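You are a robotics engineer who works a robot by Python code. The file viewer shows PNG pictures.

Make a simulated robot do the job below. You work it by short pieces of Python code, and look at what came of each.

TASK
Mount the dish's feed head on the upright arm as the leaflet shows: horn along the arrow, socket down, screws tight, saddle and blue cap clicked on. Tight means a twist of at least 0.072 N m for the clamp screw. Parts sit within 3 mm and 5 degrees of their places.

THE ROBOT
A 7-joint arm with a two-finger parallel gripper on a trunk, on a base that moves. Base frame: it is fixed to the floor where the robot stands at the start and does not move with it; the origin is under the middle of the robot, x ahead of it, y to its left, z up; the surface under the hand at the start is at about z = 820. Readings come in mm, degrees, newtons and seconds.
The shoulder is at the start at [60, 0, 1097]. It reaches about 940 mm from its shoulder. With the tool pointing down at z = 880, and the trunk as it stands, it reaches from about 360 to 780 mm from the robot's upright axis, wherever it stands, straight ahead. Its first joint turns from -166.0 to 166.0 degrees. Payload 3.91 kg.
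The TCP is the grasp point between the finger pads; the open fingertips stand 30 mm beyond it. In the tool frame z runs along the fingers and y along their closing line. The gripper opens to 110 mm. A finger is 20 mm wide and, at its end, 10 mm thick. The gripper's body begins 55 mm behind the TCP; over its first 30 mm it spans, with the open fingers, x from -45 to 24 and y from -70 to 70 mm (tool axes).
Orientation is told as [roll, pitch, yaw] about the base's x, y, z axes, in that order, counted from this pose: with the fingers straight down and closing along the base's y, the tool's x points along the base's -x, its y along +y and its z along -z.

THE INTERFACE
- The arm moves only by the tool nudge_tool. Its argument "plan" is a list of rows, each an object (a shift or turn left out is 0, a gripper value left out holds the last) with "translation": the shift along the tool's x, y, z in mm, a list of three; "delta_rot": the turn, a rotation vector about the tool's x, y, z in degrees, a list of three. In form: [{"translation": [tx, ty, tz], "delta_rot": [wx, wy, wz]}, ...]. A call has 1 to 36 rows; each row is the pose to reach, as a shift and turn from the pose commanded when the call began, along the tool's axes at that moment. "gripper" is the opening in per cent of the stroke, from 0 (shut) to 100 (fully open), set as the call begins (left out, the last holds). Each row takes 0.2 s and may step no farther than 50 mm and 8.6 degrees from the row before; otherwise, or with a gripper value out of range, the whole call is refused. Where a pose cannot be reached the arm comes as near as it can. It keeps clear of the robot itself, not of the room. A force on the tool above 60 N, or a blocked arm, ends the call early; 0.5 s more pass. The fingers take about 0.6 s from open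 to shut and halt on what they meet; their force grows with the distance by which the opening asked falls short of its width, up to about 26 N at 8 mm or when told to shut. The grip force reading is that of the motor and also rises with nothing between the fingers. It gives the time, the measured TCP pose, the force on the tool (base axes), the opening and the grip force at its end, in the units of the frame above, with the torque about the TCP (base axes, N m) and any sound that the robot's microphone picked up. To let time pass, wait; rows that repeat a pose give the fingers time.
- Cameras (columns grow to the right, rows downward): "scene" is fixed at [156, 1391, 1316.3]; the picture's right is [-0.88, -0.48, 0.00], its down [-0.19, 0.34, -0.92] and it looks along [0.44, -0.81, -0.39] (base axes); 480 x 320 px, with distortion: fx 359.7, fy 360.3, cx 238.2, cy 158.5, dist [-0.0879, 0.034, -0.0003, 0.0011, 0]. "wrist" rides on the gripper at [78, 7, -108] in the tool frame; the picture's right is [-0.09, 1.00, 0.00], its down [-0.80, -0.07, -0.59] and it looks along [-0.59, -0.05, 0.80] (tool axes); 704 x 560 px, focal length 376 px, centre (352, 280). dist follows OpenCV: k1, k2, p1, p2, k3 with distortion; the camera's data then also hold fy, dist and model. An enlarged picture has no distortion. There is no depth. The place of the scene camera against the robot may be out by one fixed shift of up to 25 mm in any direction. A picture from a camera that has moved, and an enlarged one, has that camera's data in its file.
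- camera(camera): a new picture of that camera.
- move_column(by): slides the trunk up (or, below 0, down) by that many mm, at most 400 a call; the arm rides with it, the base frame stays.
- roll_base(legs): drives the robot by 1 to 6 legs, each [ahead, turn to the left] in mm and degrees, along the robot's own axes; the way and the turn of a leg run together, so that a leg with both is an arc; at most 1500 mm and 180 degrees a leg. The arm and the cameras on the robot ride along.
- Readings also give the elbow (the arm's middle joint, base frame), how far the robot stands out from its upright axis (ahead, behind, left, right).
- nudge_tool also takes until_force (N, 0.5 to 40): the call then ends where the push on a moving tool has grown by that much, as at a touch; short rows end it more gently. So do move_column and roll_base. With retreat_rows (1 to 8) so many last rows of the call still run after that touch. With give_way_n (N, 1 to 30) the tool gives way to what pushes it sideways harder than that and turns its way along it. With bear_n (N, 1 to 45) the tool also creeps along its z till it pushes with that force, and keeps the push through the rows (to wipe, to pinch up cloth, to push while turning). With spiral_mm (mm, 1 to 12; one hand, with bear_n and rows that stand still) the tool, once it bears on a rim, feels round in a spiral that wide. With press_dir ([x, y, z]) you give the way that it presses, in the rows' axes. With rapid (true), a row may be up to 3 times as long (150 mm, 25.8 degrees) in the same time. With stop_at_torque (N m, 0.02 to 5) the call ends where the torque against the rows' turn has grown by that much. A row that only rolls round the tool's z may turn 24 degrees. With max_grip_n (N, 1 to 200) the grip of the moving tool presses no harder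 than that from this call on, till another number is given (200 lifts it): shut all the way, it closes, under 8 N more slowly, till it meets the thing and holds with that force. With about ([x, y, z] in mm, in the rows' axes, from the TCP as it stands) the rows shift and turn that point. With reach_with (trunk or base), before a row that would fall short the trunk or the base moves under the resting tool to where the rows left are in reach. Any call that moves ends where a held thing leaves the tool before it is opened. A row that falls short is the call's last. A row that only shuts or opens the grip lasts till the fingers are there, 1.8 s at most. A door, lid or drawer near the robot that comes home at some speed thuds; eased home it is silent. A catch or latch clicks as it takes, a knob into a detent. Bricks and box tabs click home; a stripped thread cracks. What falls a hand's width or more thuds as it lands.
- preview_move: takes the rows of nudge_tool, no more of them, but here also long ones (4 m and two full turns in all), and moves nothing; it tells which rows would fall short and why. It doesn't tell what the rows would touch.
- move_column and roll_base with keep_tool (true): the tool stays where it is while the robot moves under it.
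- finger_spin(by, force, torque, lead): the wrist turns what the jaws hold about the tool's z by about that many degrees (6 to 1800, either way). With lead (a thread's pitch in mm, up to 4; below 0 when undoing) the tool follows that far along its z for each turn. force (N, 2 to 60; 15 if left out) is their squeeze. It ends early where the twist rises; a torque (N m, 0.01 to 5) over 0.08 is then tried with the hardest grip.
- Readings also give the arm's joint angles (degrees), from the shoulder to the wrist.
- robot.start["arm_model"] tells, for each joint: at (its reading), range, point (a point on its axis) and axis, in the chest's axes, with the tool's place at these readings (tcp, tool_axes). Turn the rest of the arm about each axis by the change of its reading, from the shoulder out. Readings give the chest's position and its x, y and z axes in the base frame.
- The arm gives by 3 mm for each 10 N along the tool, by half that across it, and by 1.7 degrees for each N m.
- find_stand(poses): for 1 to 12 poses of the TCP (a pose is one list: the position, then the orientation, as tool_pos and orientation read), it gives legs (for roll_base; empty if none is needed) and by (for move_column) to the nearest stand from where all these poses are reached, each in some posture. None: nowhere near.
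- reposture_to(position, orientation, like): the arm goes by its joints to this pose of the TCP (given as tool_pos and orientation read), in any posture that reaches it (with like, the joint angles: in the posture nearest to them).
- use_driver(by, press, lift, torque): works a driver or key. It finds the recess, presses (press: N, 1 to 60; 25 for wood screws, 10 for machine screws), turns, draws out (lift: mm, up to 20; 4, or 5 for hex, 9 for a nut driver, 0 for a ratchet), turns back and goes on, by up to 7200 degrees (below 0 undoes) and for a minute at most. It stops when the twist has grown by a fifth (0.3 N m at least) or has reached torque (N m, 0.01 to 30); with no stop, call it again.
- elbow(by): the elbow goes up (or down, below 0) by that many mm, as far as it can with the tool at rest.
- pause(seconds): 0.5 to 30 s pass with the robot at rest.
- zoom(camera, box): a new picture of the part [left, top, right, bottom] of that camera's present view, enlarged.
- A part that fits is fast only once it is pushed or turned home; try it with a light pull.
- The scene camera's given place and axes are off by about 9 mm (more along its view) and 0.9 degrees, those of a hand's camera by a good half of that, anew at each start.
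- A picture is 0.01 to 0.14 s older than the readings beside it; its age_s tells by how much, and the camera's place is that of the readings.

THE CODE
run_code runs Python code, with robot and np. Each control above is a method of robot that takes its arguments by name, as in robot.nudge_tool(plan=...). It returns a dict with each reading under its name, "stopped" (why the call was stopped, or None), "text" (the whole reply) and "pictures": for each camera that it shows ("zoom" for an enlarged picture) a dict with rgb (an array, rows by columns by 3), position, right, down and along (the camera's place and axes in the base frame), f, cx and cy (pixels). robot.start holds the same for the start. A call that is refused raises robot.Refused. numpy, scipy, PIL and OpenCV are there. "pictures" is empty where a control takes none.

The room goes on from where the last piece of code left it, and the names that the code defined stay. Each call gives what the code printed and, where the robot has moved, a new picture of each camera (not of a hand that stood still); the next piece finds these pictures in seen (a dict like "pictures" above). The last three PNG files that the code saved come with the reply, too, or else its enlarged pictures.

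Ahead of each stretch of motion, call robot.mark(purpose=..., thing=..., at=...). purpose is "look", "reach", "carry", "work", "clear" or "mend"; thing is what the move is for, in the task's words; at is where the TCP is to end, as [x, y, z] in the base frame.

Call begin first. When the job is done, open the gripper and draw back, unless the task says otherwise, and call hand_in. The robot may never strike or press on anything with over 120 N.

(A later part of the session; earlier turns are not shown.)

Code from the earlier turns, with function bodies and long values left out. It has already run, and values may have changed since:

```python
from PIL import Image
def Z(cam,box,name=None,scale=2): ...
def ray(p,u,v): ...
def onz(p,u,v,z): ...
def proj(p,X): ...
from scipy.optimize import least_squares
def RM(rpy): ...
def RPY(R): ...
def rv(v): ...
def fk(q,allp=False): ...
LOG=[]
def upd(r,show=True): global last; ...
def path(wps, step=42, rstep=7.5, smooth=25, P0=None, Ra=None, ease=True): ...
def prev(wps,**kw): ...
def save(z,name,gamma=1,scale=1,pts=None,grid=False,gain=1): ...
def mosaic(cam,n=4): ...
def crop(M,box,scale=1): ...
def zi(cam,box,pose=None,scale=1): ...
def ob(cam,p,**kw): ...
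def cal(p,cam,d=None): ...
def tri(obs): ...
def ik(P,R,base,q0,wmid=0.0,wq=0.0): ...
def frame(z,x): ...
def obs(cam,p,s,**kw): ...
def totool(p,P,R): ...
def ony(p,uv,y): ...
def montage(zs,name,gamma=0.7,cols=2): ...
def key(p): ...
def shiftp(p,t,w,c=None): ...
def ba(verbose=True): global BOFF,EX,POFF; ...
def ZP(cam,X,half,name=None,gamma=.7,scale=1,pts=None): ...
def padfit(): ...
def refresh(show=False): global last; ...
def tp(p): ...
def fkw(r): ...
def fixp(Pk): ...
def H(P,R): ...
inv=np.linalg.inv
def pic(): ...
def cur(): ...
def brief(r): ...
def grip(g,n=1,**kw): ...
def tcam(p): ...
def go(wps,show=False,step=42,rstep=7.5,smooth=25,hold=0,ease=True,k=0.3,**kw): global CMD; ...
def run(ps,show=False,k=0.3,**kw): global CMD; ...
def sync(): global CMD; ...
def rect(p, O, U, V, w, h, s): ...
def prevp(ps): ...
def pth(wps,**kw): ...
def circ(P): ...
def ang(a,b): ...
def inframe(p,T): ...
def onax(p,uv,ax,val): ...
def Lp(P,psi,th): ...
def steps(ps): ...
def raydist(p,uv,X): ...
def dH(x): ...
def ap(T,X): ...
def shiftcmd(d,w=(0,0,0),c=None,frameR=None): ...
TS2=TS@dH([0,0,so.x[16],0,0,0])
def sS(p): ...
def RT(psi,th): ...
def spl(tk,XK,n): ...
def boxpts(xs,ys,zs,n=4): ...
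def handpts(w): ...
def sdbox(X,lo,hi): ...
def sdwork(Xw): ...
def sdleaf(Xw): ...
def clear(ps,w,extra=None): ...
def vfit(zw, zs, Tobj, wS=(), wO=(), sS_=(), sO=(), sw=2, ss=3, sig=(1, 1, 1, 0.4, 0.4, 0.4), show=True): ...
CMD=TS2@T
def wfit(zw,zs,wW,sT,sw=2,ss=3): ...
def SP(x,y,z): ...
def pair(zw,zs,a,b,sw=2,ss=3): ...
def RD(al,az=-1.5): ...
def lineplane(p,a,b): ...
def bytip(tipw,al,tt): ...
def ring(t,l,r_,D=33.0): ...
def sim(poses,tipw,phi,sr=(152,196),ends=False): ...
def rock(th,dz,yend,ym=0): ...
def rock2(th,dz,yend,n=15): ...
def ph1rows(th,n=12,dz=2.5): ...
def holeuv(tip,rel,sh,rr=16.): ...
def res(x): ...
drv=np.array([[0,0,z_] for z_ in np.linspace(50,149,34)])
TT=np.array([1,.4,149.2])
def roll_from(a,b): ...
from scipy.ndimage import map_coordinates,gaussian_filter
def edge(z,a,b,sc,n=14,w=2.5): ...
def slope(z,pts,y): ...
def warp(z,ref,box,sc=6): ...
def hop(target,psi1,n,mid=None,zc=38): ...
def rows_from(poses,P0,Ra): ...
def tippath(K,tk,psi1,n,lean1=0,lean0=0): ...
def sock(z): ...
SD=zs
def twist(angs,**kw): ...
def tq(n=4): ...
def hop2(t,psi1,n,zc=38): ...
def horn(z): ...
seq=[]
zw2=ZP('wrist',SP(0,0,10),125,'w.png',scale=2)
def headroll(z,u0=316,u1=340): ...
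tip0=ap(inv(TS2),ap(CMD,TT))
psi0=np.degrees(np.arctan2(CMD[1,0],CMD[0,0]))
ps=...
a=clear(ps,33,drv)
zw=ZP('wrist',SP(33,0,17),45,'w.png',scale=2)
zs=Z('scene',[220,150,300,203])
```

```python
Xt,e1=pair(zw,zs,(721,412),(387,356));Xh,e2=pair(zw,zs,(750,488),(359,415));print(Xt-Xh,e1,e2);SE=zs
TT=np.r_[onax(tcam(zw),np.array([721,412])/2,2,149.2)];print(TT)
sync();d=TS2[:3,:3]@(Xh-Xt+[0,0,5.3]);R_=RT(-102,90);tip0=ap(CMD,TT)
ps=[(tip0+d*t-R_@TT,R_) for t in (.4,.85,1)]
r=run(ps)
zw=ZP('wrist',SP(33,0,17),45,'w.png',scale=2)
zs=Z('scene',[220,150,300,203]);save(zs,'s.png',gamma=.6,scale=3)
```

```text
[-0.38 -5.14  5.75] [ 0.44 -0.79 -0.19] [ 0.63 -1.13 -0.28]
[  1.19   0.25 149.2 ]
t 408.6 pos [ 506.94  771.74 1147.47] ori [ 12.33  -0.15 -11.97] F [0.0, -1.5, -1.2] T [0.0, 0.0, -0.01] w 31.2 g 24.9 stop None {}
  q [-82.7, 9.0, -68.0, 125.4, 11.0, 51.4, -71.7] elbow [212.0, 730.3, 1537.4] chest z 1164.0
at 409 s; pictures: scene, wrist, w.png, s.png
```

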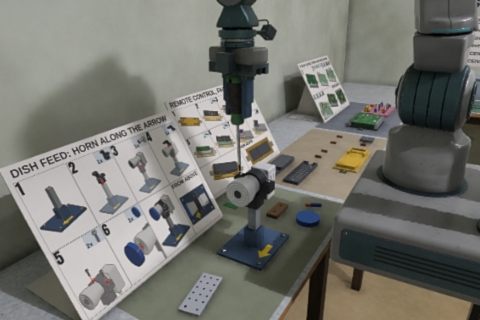

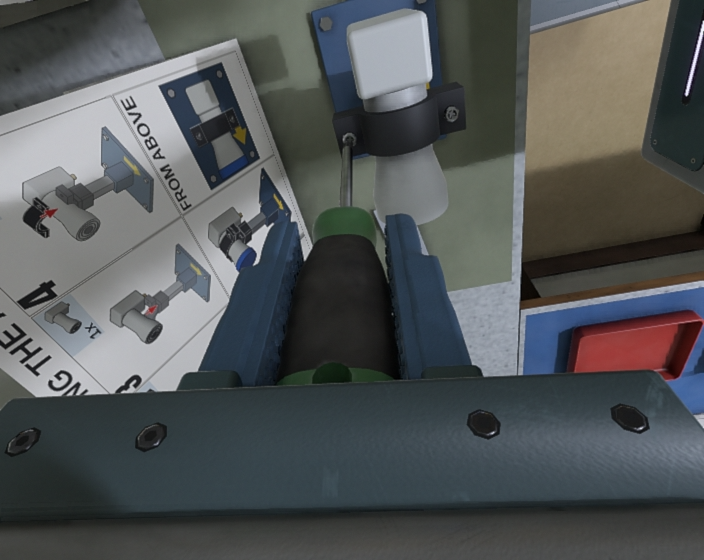

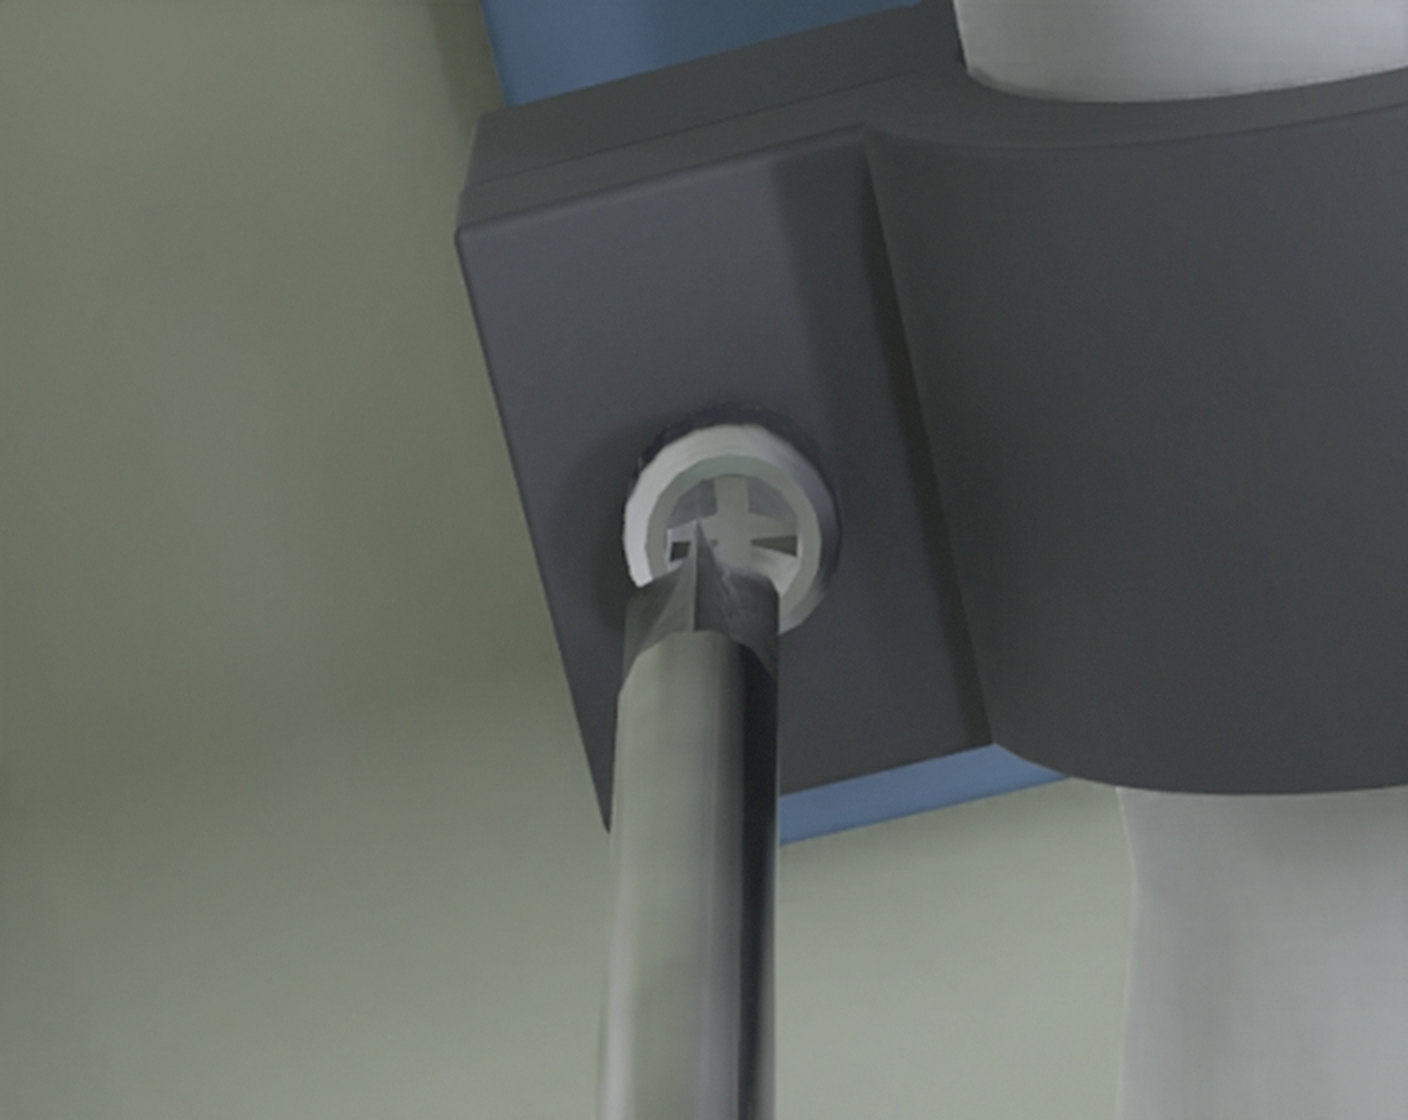

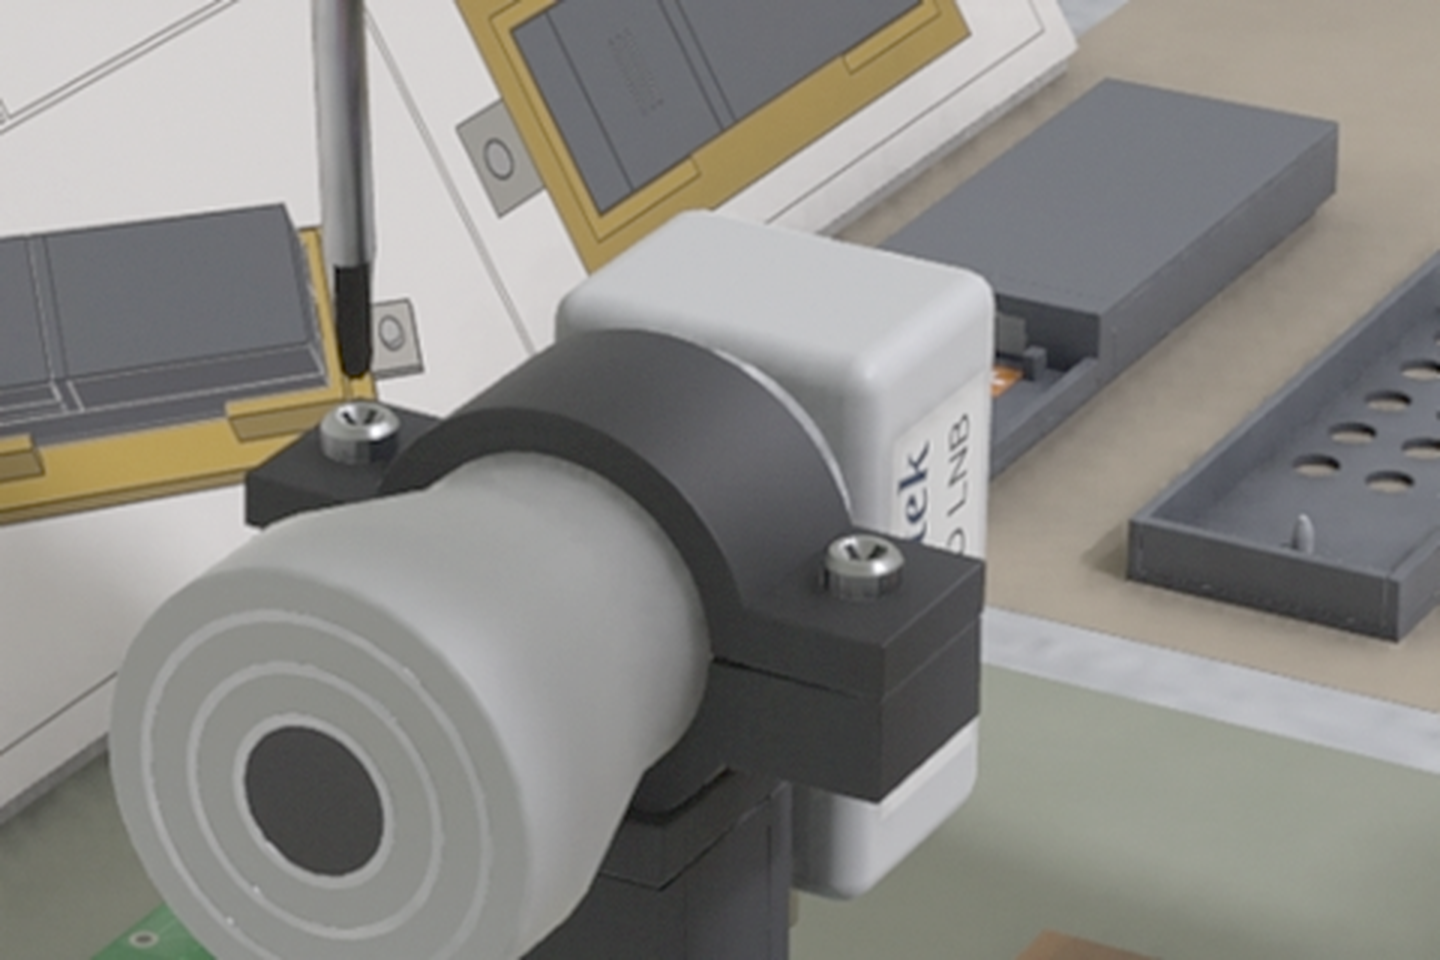

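```python
robot.mark(purpose='work',thing='far clamp screw: tighten',at=[float(v) for v in cur()[0]-[0,0,10]])
r=upd(robot.use_driver(by=550,press=10,lift=4,torque=0.12))
if r['stopped']:
    sync();robot.mark(purpose='clear',thing='far clamp screw',at=[float(v) for v in cur()[0]+[0,0,8]])
    run([(CMD[:3,3]+[0,0,dz],CMD[:3,:3].copy()) for dz in (4,8)])
zw=ZP('wrist',SP(33,0,14),45,'w.png',scale=2)
zs=Z('scene',[220,150,300,203]);save(zs,'s.png',gamma=.6,scale=3);print(headroll(zs),horn(zs))
```

```text
t: 475.0
tool_pos: [505.4, 770.9, 1136.9]
orientation: [-0.3, -0.3, 170.0]
force: [0.7, -0.8, 0.7]
ft_torque: [0.02, 0.04, 0.04]
width: 31.7
grip_force: 25.9
joint angles: [-92.9, 30.5, -90.5, 126.2, 36.3, 60.0, 170.1]
elbow: [201.1, 854.5, 1491.7]
trunk travel left (down, up): [-610.0, 0.0]
robot x, y, heading: [107.8, 664.5, -2.4]
stands out: [498.0, 257.0, 277.0, 258.0]
chest position: [104.2, 667.0, 1163.5]
chest axes: [[0.9994, -0.0342, 0.0004], [0.0342, 0.9994, 0.0002], [-0.0004, -0.0002, 1.0]]
turned: 534.0
stopped: the twist has grown
t 476.0 pos [ 505.57  771.18 1145.35] ori [12.14 -0.47 80.22] F [-0.1, -0.2, -0.6] T [-0.04, -0.02, 0.01] w 31.7 g 26.0 stop None {}
  q [-94.0, 29.1, -91.4, 125.5, 34.5, 60.5, 171.6] elbow [196.2, 849.8, 1498.9] chest z 1163.7
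roll 1.20  slide -0.94 (array([322.3, 795.9]), array([ 0.  , 62.24,  0.28]))
at 477 s; pictures: scene, wrist, w.png, s.png
```

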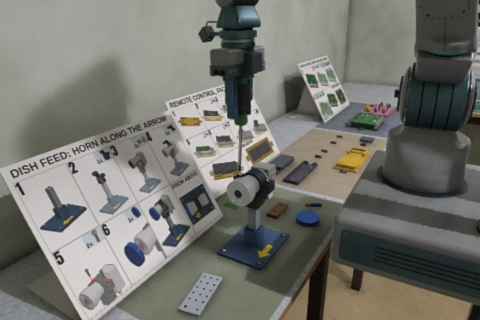

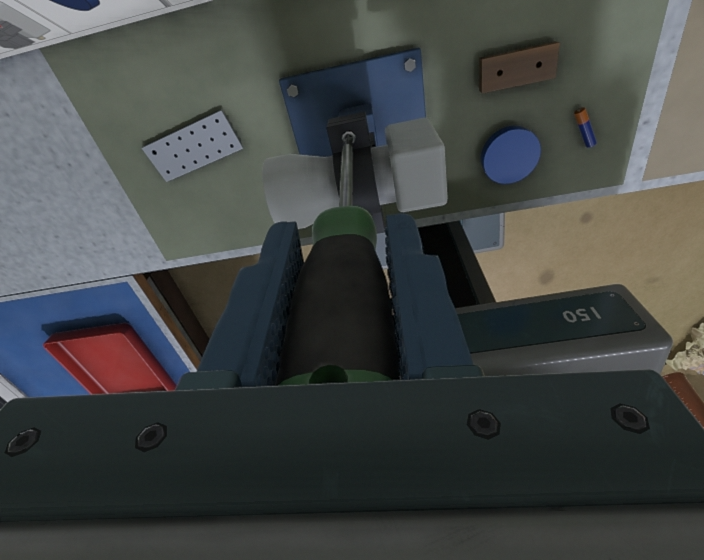

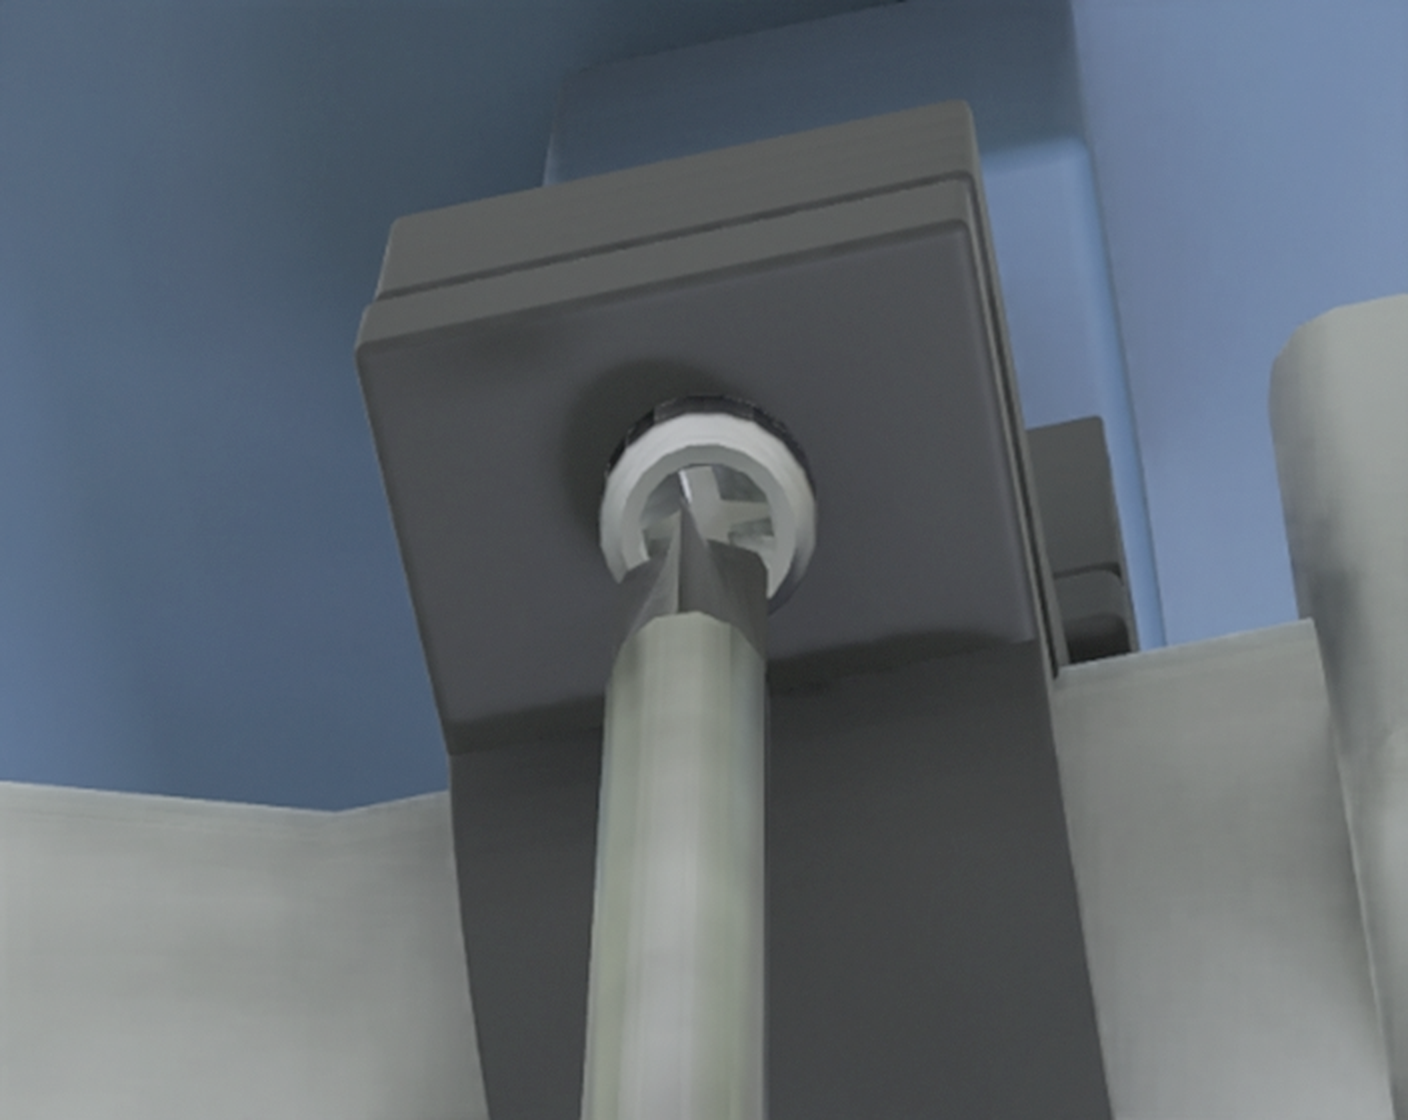

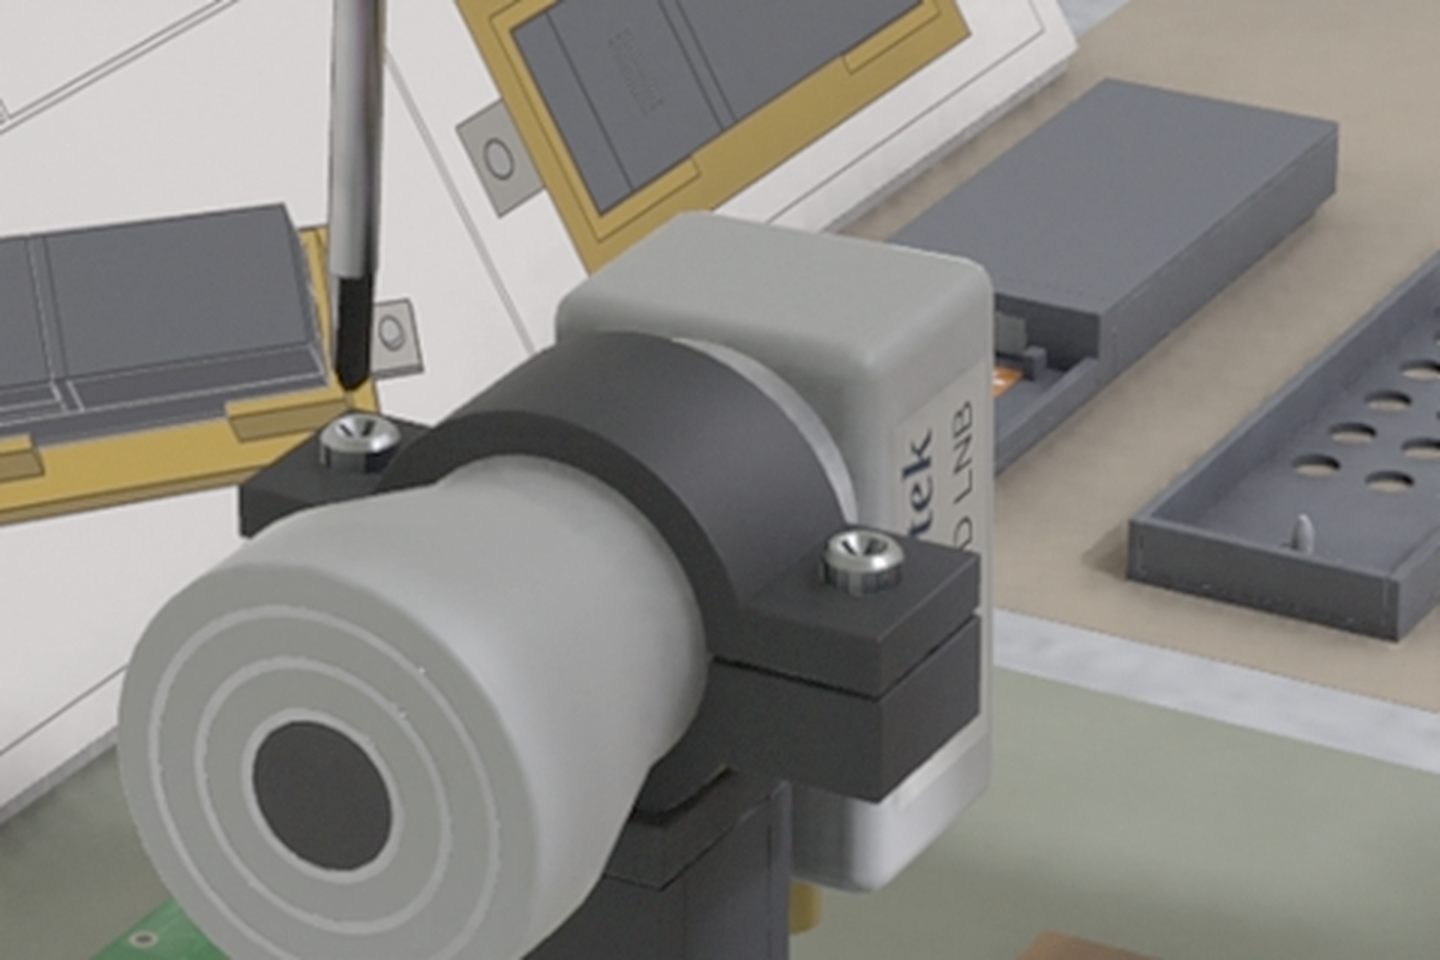

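```python
SF=zs
zs=Z('scene',[220,150,300,203]);print(headroll(zs),horn(zs))
names=['SC','SD','SE','SF','zs']
im=np.vstack([np.hstack([warp(globals()[n_],zs,[268,165,308,205],7) for n_ in names]),np.hstack([warp(globals()[n_],zs,[100,125,140,165],7) for n_ in names])]);im=(255*np.clip(im/255,0,1)**.6).astype(np.uint8)
Image.fromarray(im).save('a.png');print(LOG[-2].keys())
```

```text
roll 1.34  slide -1.00 (array([322.4, 795.2]), array([ 0.  , 62.22,  0.36]))
dict_keys(['stopped', 'text', 't', 'tool_pos', 'orientation', 'force', 'ft_torque', 'width', 'grip_force', 'joint angles', 'elbow', 'trunk travel left (down, up)', 'robot x, y, heading', 'stands out', 'chest position', 'chest axes', 'turned'])
at 477 s; pictures: a.png
```

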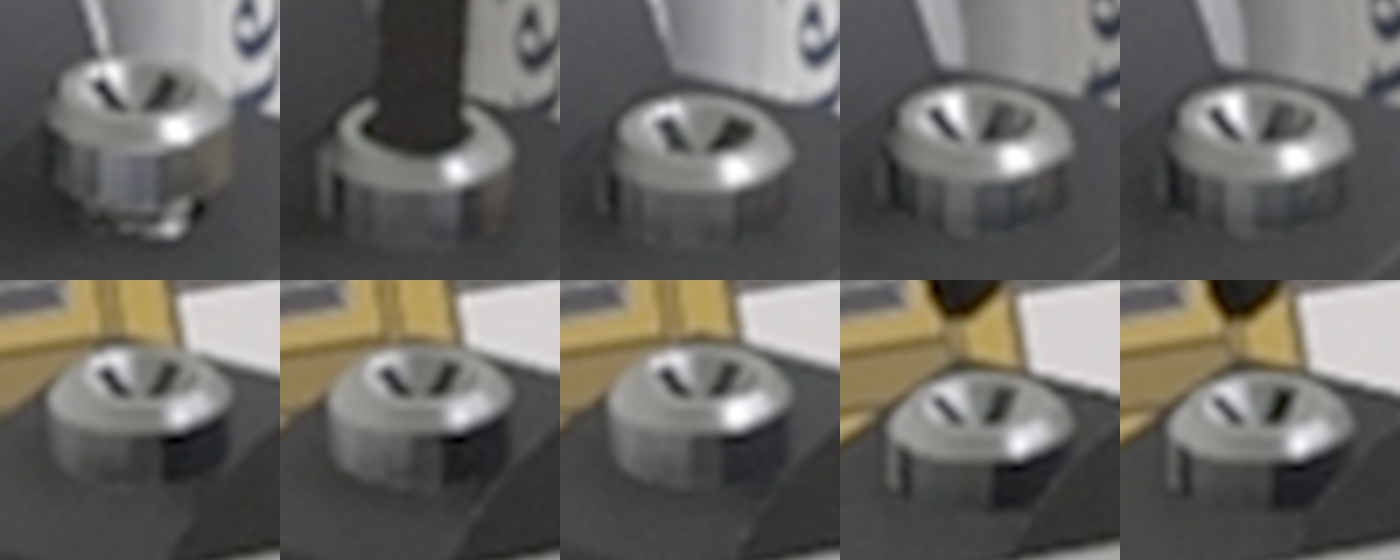

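```python
seq=[zs];wseq=[ZP('wrist',SP(33,0,12),22)]
for i in range(2):
    r=upd(robot.pause(seconds=1.5),False);z_=Z('scene',[220,150,300,203]);seq.append(z_);wseq.append(ZP('wrist',SP(33,0,12),22));print(r['t'],horn(z_),headroll(z_))
def strip(L,name='a.png'):
    im=np.vstack([np.hstack([warp(z_,L[-1],[268,165,308,205],7) for z_ in L]),np.hstack([warp(z_,L[-1],[100,125,140,165],7) for z_ in L])]);Image.fromarray((255*np.clip(im/255,0,1)**.6).astype(np.uint8)).save(name)
strip([SE,SF]+seq)
Image.fromarray((255*(np.hstack([w_['rgb'][80:420,180:520] for w_ in wseq])/255)**.7).astype(np.uint8)).save('w.png')
```

```text
478.6 (array([322.5, 795.2]), array([ 0.  , 62.19,  0.35])) roll 1.45  slide -1.02
480.1 (array([322.4, 795.2]), array([ 0.  , 62.21,  0.36])) roll 1.47  slide -1.04
at 480 s; pictures: scene, wrist, a.png, w.png
```

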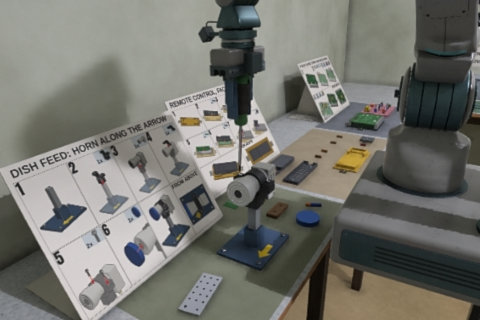

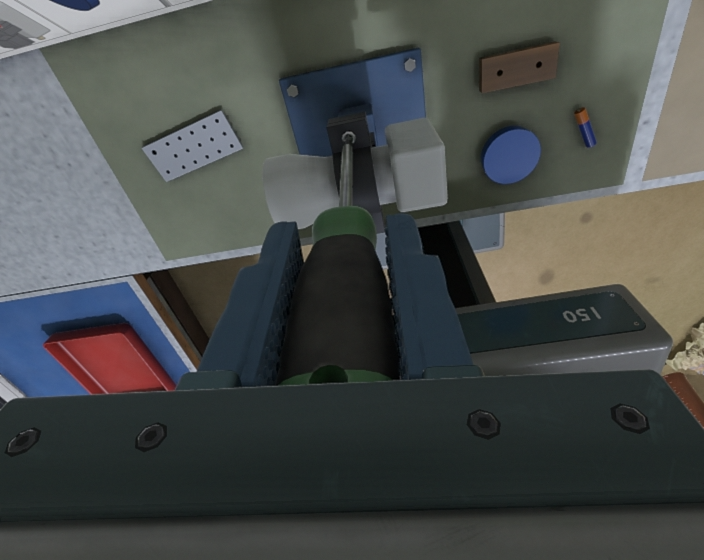

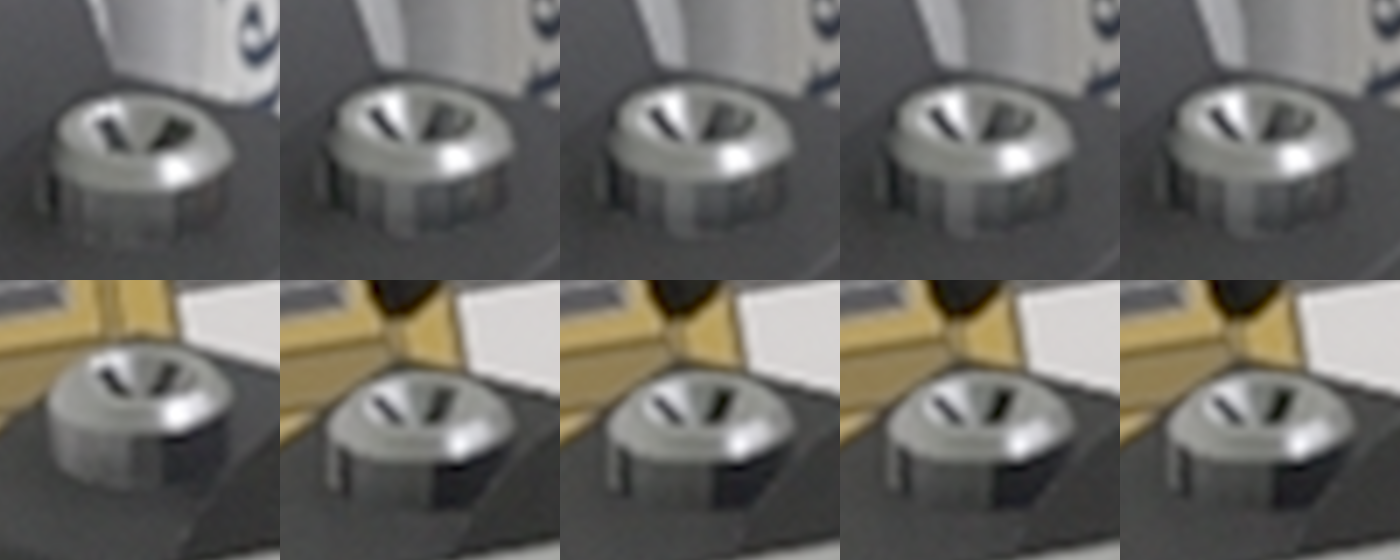

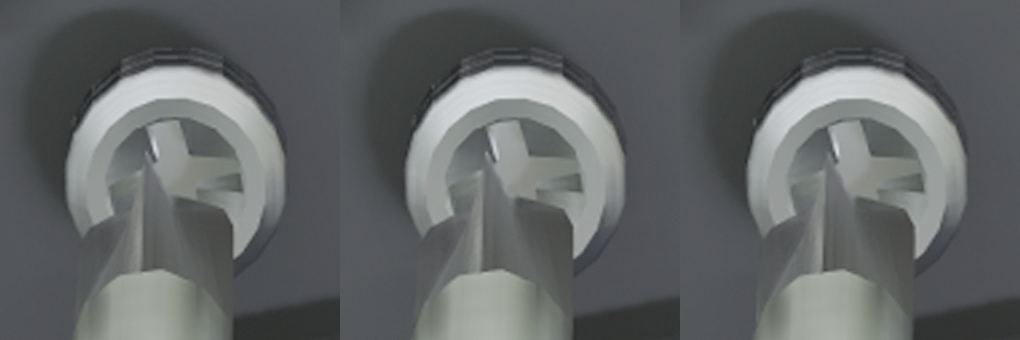

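```python
Xt,e1=pair(zw,SF,(690,560),(349,388));Xh,e2=pair(zw,SF,(707,532),(360,427));print(Xt-Xh,e1,e2)
TT=np.r_[onax(tcam(zw),np.array([690,560])/2,2,149.2)];print(TT)
sync();tip0=ap(inv(TS2),ap(CMD,TT));psi0=np.degrees(np.arctan2(CMD[1,0],CMD[0,0]));print(tip0,psi0)
tg=tip0+(Xh-Xt)+[0,0,3]
ps=tippath([tip0,tg],[0,1],psi0+99,13);print(steps(ps))
robot.mark(purpose='work',thing='far clamp screw: check its twist',at=[float(v) for v in ps[-1][0]])
r=run(ps)
zw=ZP('wrist',SP(33,0,14),30,'w.png',scale=2)
zs=Z('scene',[220,150,300,203]);save(zs,'s.png',gamma=.6,scale=3);print(headroll(zs),horn(zs))
```

```text
[0.73 0.64 5.16] [ 0.06 -0.09 -0.02] [-0.08  0.11  0.03]
[  2.49   0.06 149.2 ]
[34.1   0.36 17.4 ] -10.109704966977583
(np.float64(0.9537665909719161), np.float64(8.250000000000023))
t 483.0 pos [ 507.9   768.67 1143.57] ori [ 11.97  -0.14 179.48] F [-0.6, 0.2, -1.1] T [-0.01, -0.01, 0.0] w 31.7 g 26.1 stop None {}
  q [-85.2, 11.3, -72.0, 125.4, 13.8, 52.0, 93.8] elbow [213.0, 746.7, 1533.3] chest z 1166.2
roll 1.24  slide -0.94 (array([322.5, 795.2]), array([-0.  , 62.2 ,  0.35]))
at 483 s; pictures: scene, wrist, w.png, s.png
```

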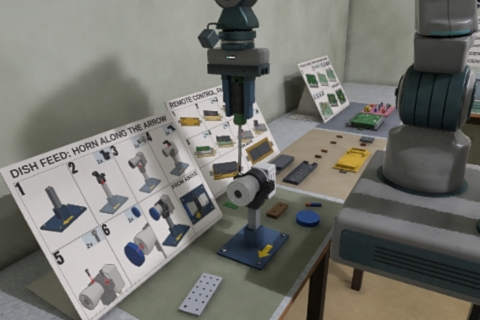

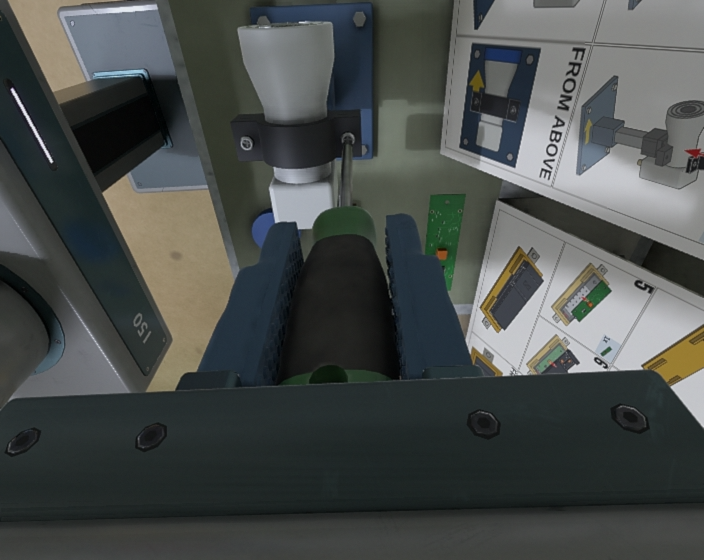

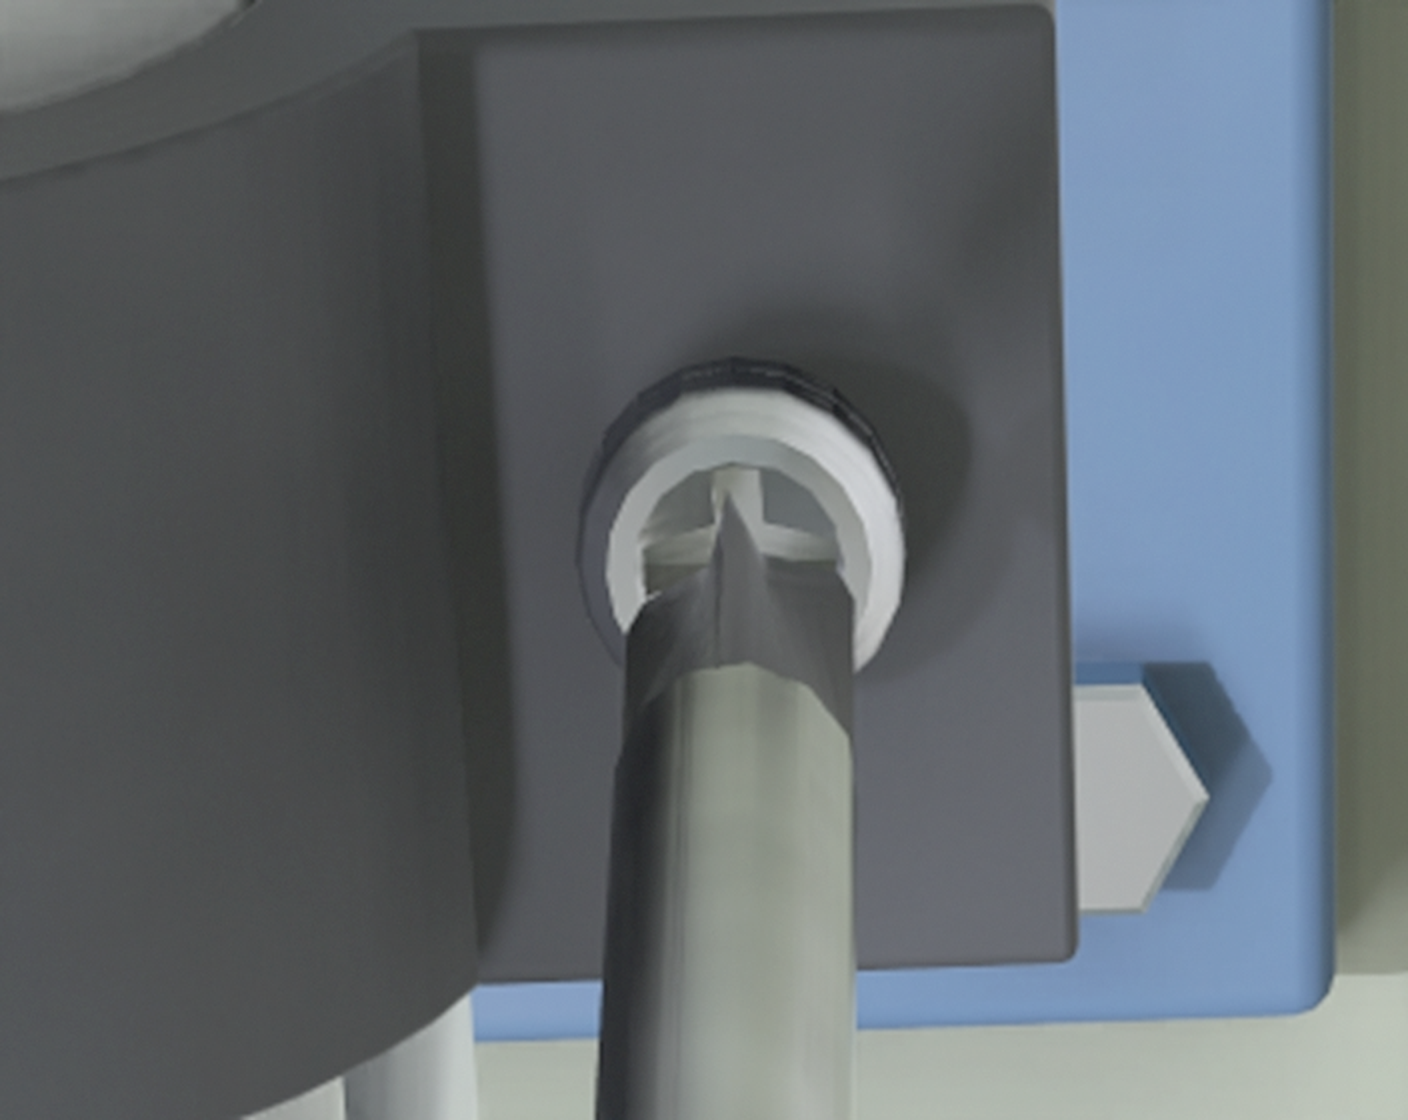

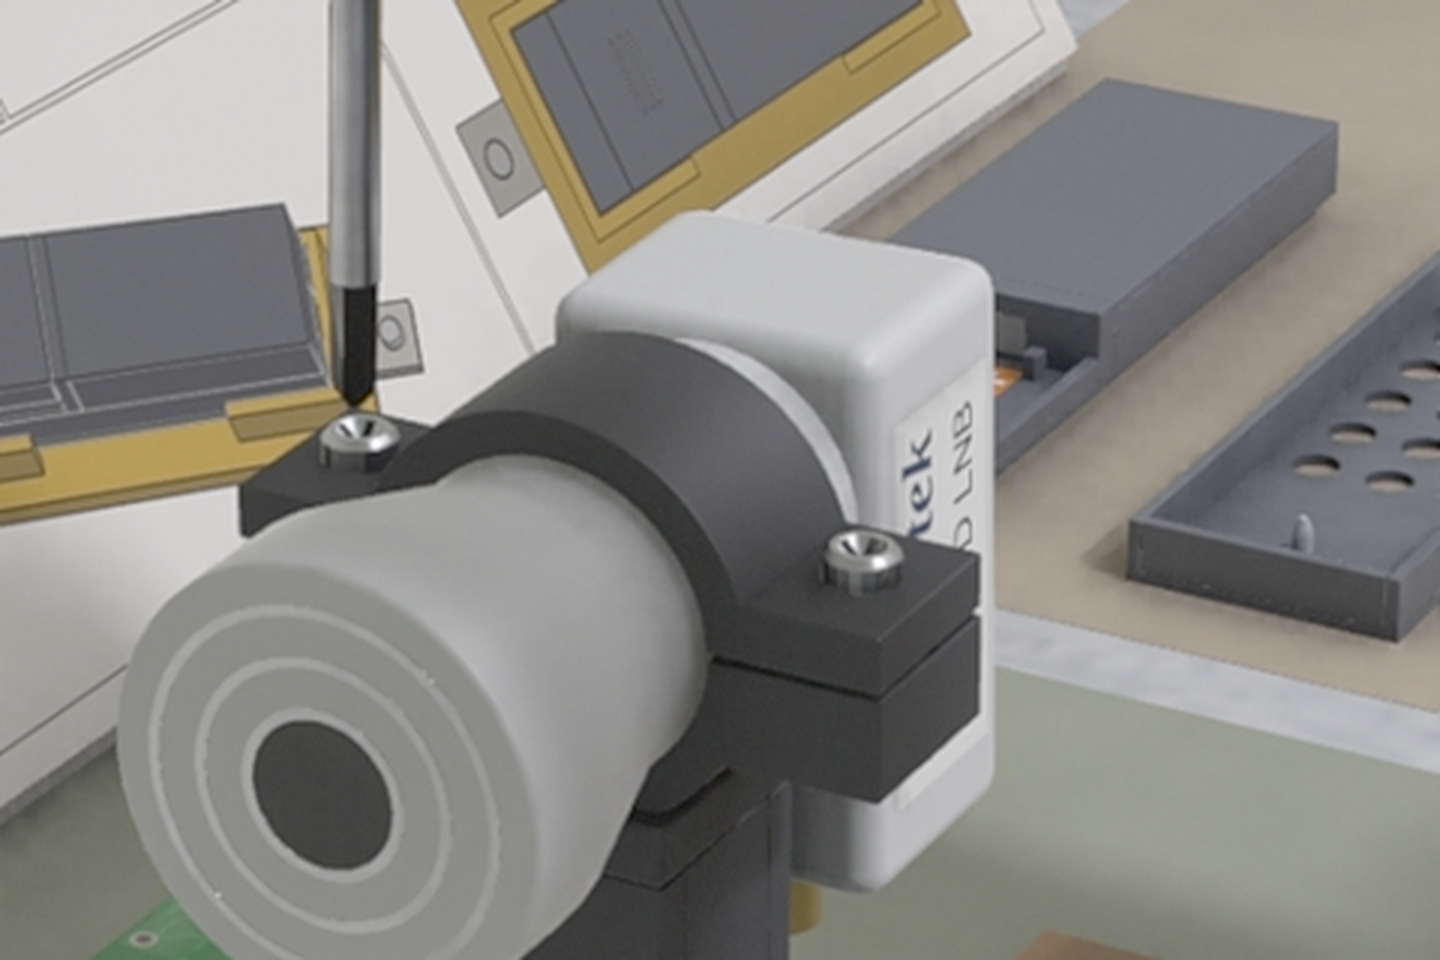

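```python
def rect(z,c,half=8,res=30):
    cw=inframe(cal(z,'w'),TS2);g=np.arange(-half,half,1/res);xs,ys=np.meshgrid(g,-g)
    D=np.dstack([xs+c[0],ys+c[1],np.full_like(xs,c[2])])-cw['position']
    u=cw['cx']+cw['f']*(D@cw['right'])/(D@cw['along']);v=cw['cy']+cw['f']*(D@cw['down'])/(D@cw['along'])
    return (255*np.clip(np.dstack([map_coordinates(z['rgb'][...,k].astype(float),[v-.5,u-.5],order=3) for k in range(3)])/255,0,1)**.7).astype(np.uint8)
zn1=ZP('wrist',SP(-33,0,12),30);zf1=zw
Image.fromarray(np.hstack([rect(zw2,[-33,0,11.3]),rect(zn1,[-33,0,12]),rect(zf1,[33,0,12])])).save('a.png')
```

```text
at 483 s; pictures: a.png
```

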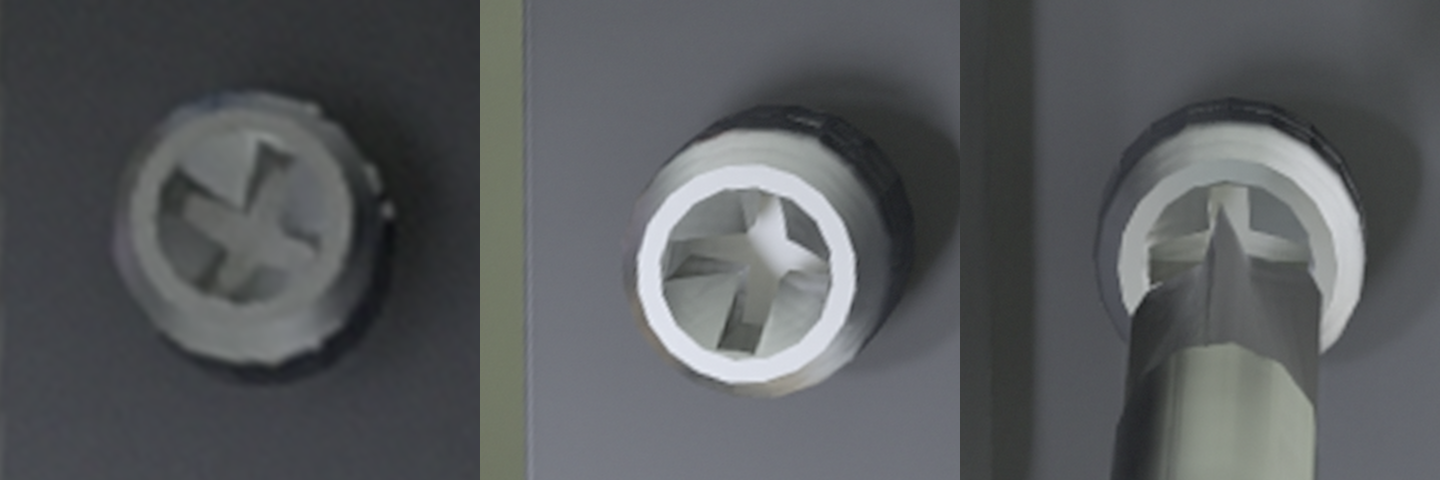

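```python
def retorque(dz,T,step=3,n=27,lift=7,dx=(0,0)):
    y0=np.degrees(np.arctan2(CMD[1,0],CMD[0,0]));z0=cur()[0][2]
    rows=[dict(translation=[dx[0],dx[1],float(dz*t)],delta_rot=[0,0,0]) for t in (.4,.8,1,1)]+[dict(translation=[dx[0],dx[1],float(dz)],delta_rot=[0,0,float(step*i)]) for i in range(1,n+1)]
    r=upd(robot.nudge_tool(plan=rows,about=[float(v) for v in TT],bear_n=10,stop_at_torque=T),False);brief(r);sync()
    y1=np.degrees(np.arctan2(CMD[1,0],CMD[0,0]));print('turned',(y0-y1+180)%360-180,'down',z0-cur()[0][2])
    rows=[dict(translation=[0,0,-float(lift*t)],delta_rot=[0,0,-a]) for t,a in ((.2,4),(.7,6),(1,6))]
    r2=upd(robot.nudge_tool(plan=rows,about=[float(v) for v in TT]),False);brief(r2);sync();return r
robot.mark(purpose='work',thing='far clamp screw: final tightening',at=[float(v) for v in cur()[0]-[0,0,6]])
r=retorque(6,0.14)
zw=ZP('wrist',SP(33,0,14),30);zn2=ZP('wrist',SP(-33,0,12),30)
Image.fromarray(np.hstack([rect(zn2,[-33,0,12]),rect(zf1,[33,0,12]),rect(zw,[33,0,12])])).save('a.png')
zs=Z('scene',[220,150,300,203]);save(zs,'s.png',gamma=.6,scale=3);print(headroll(zs),horn(zs))
```

```text
t 485.4 pos [ 507.59  770.29 1137.28] ori [ 12.02  -0.46 167.02] F [0.9, -0.2, -0.3] T [0.12, -0.06, 0.04] w 32.2 g 25.9 stop stopped in row 10: the torque grew by the amount asked; the commanded pose is now the measured one {'stopped in row 10': 'the torque grew by the amount asked; the commanded pose is now the measured one'}
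turned 12.274445734746621 down 6.319233890345913
t 486.5 pos [ 508.4   769.06 1144.97] ori [ 12.09  -0.4  173.19] F [-1.5, 0.9, -0.8] T [0.01, 0.0, -0.01] w 32.2 g 26.0 stop None {}
roll 1.26  slide -1.62 (array([324.7, 793.6]), array([ 0.  , 61.75,  0.35]))
at 487 s; pictures: scene, wrist, a.png, s.png
```

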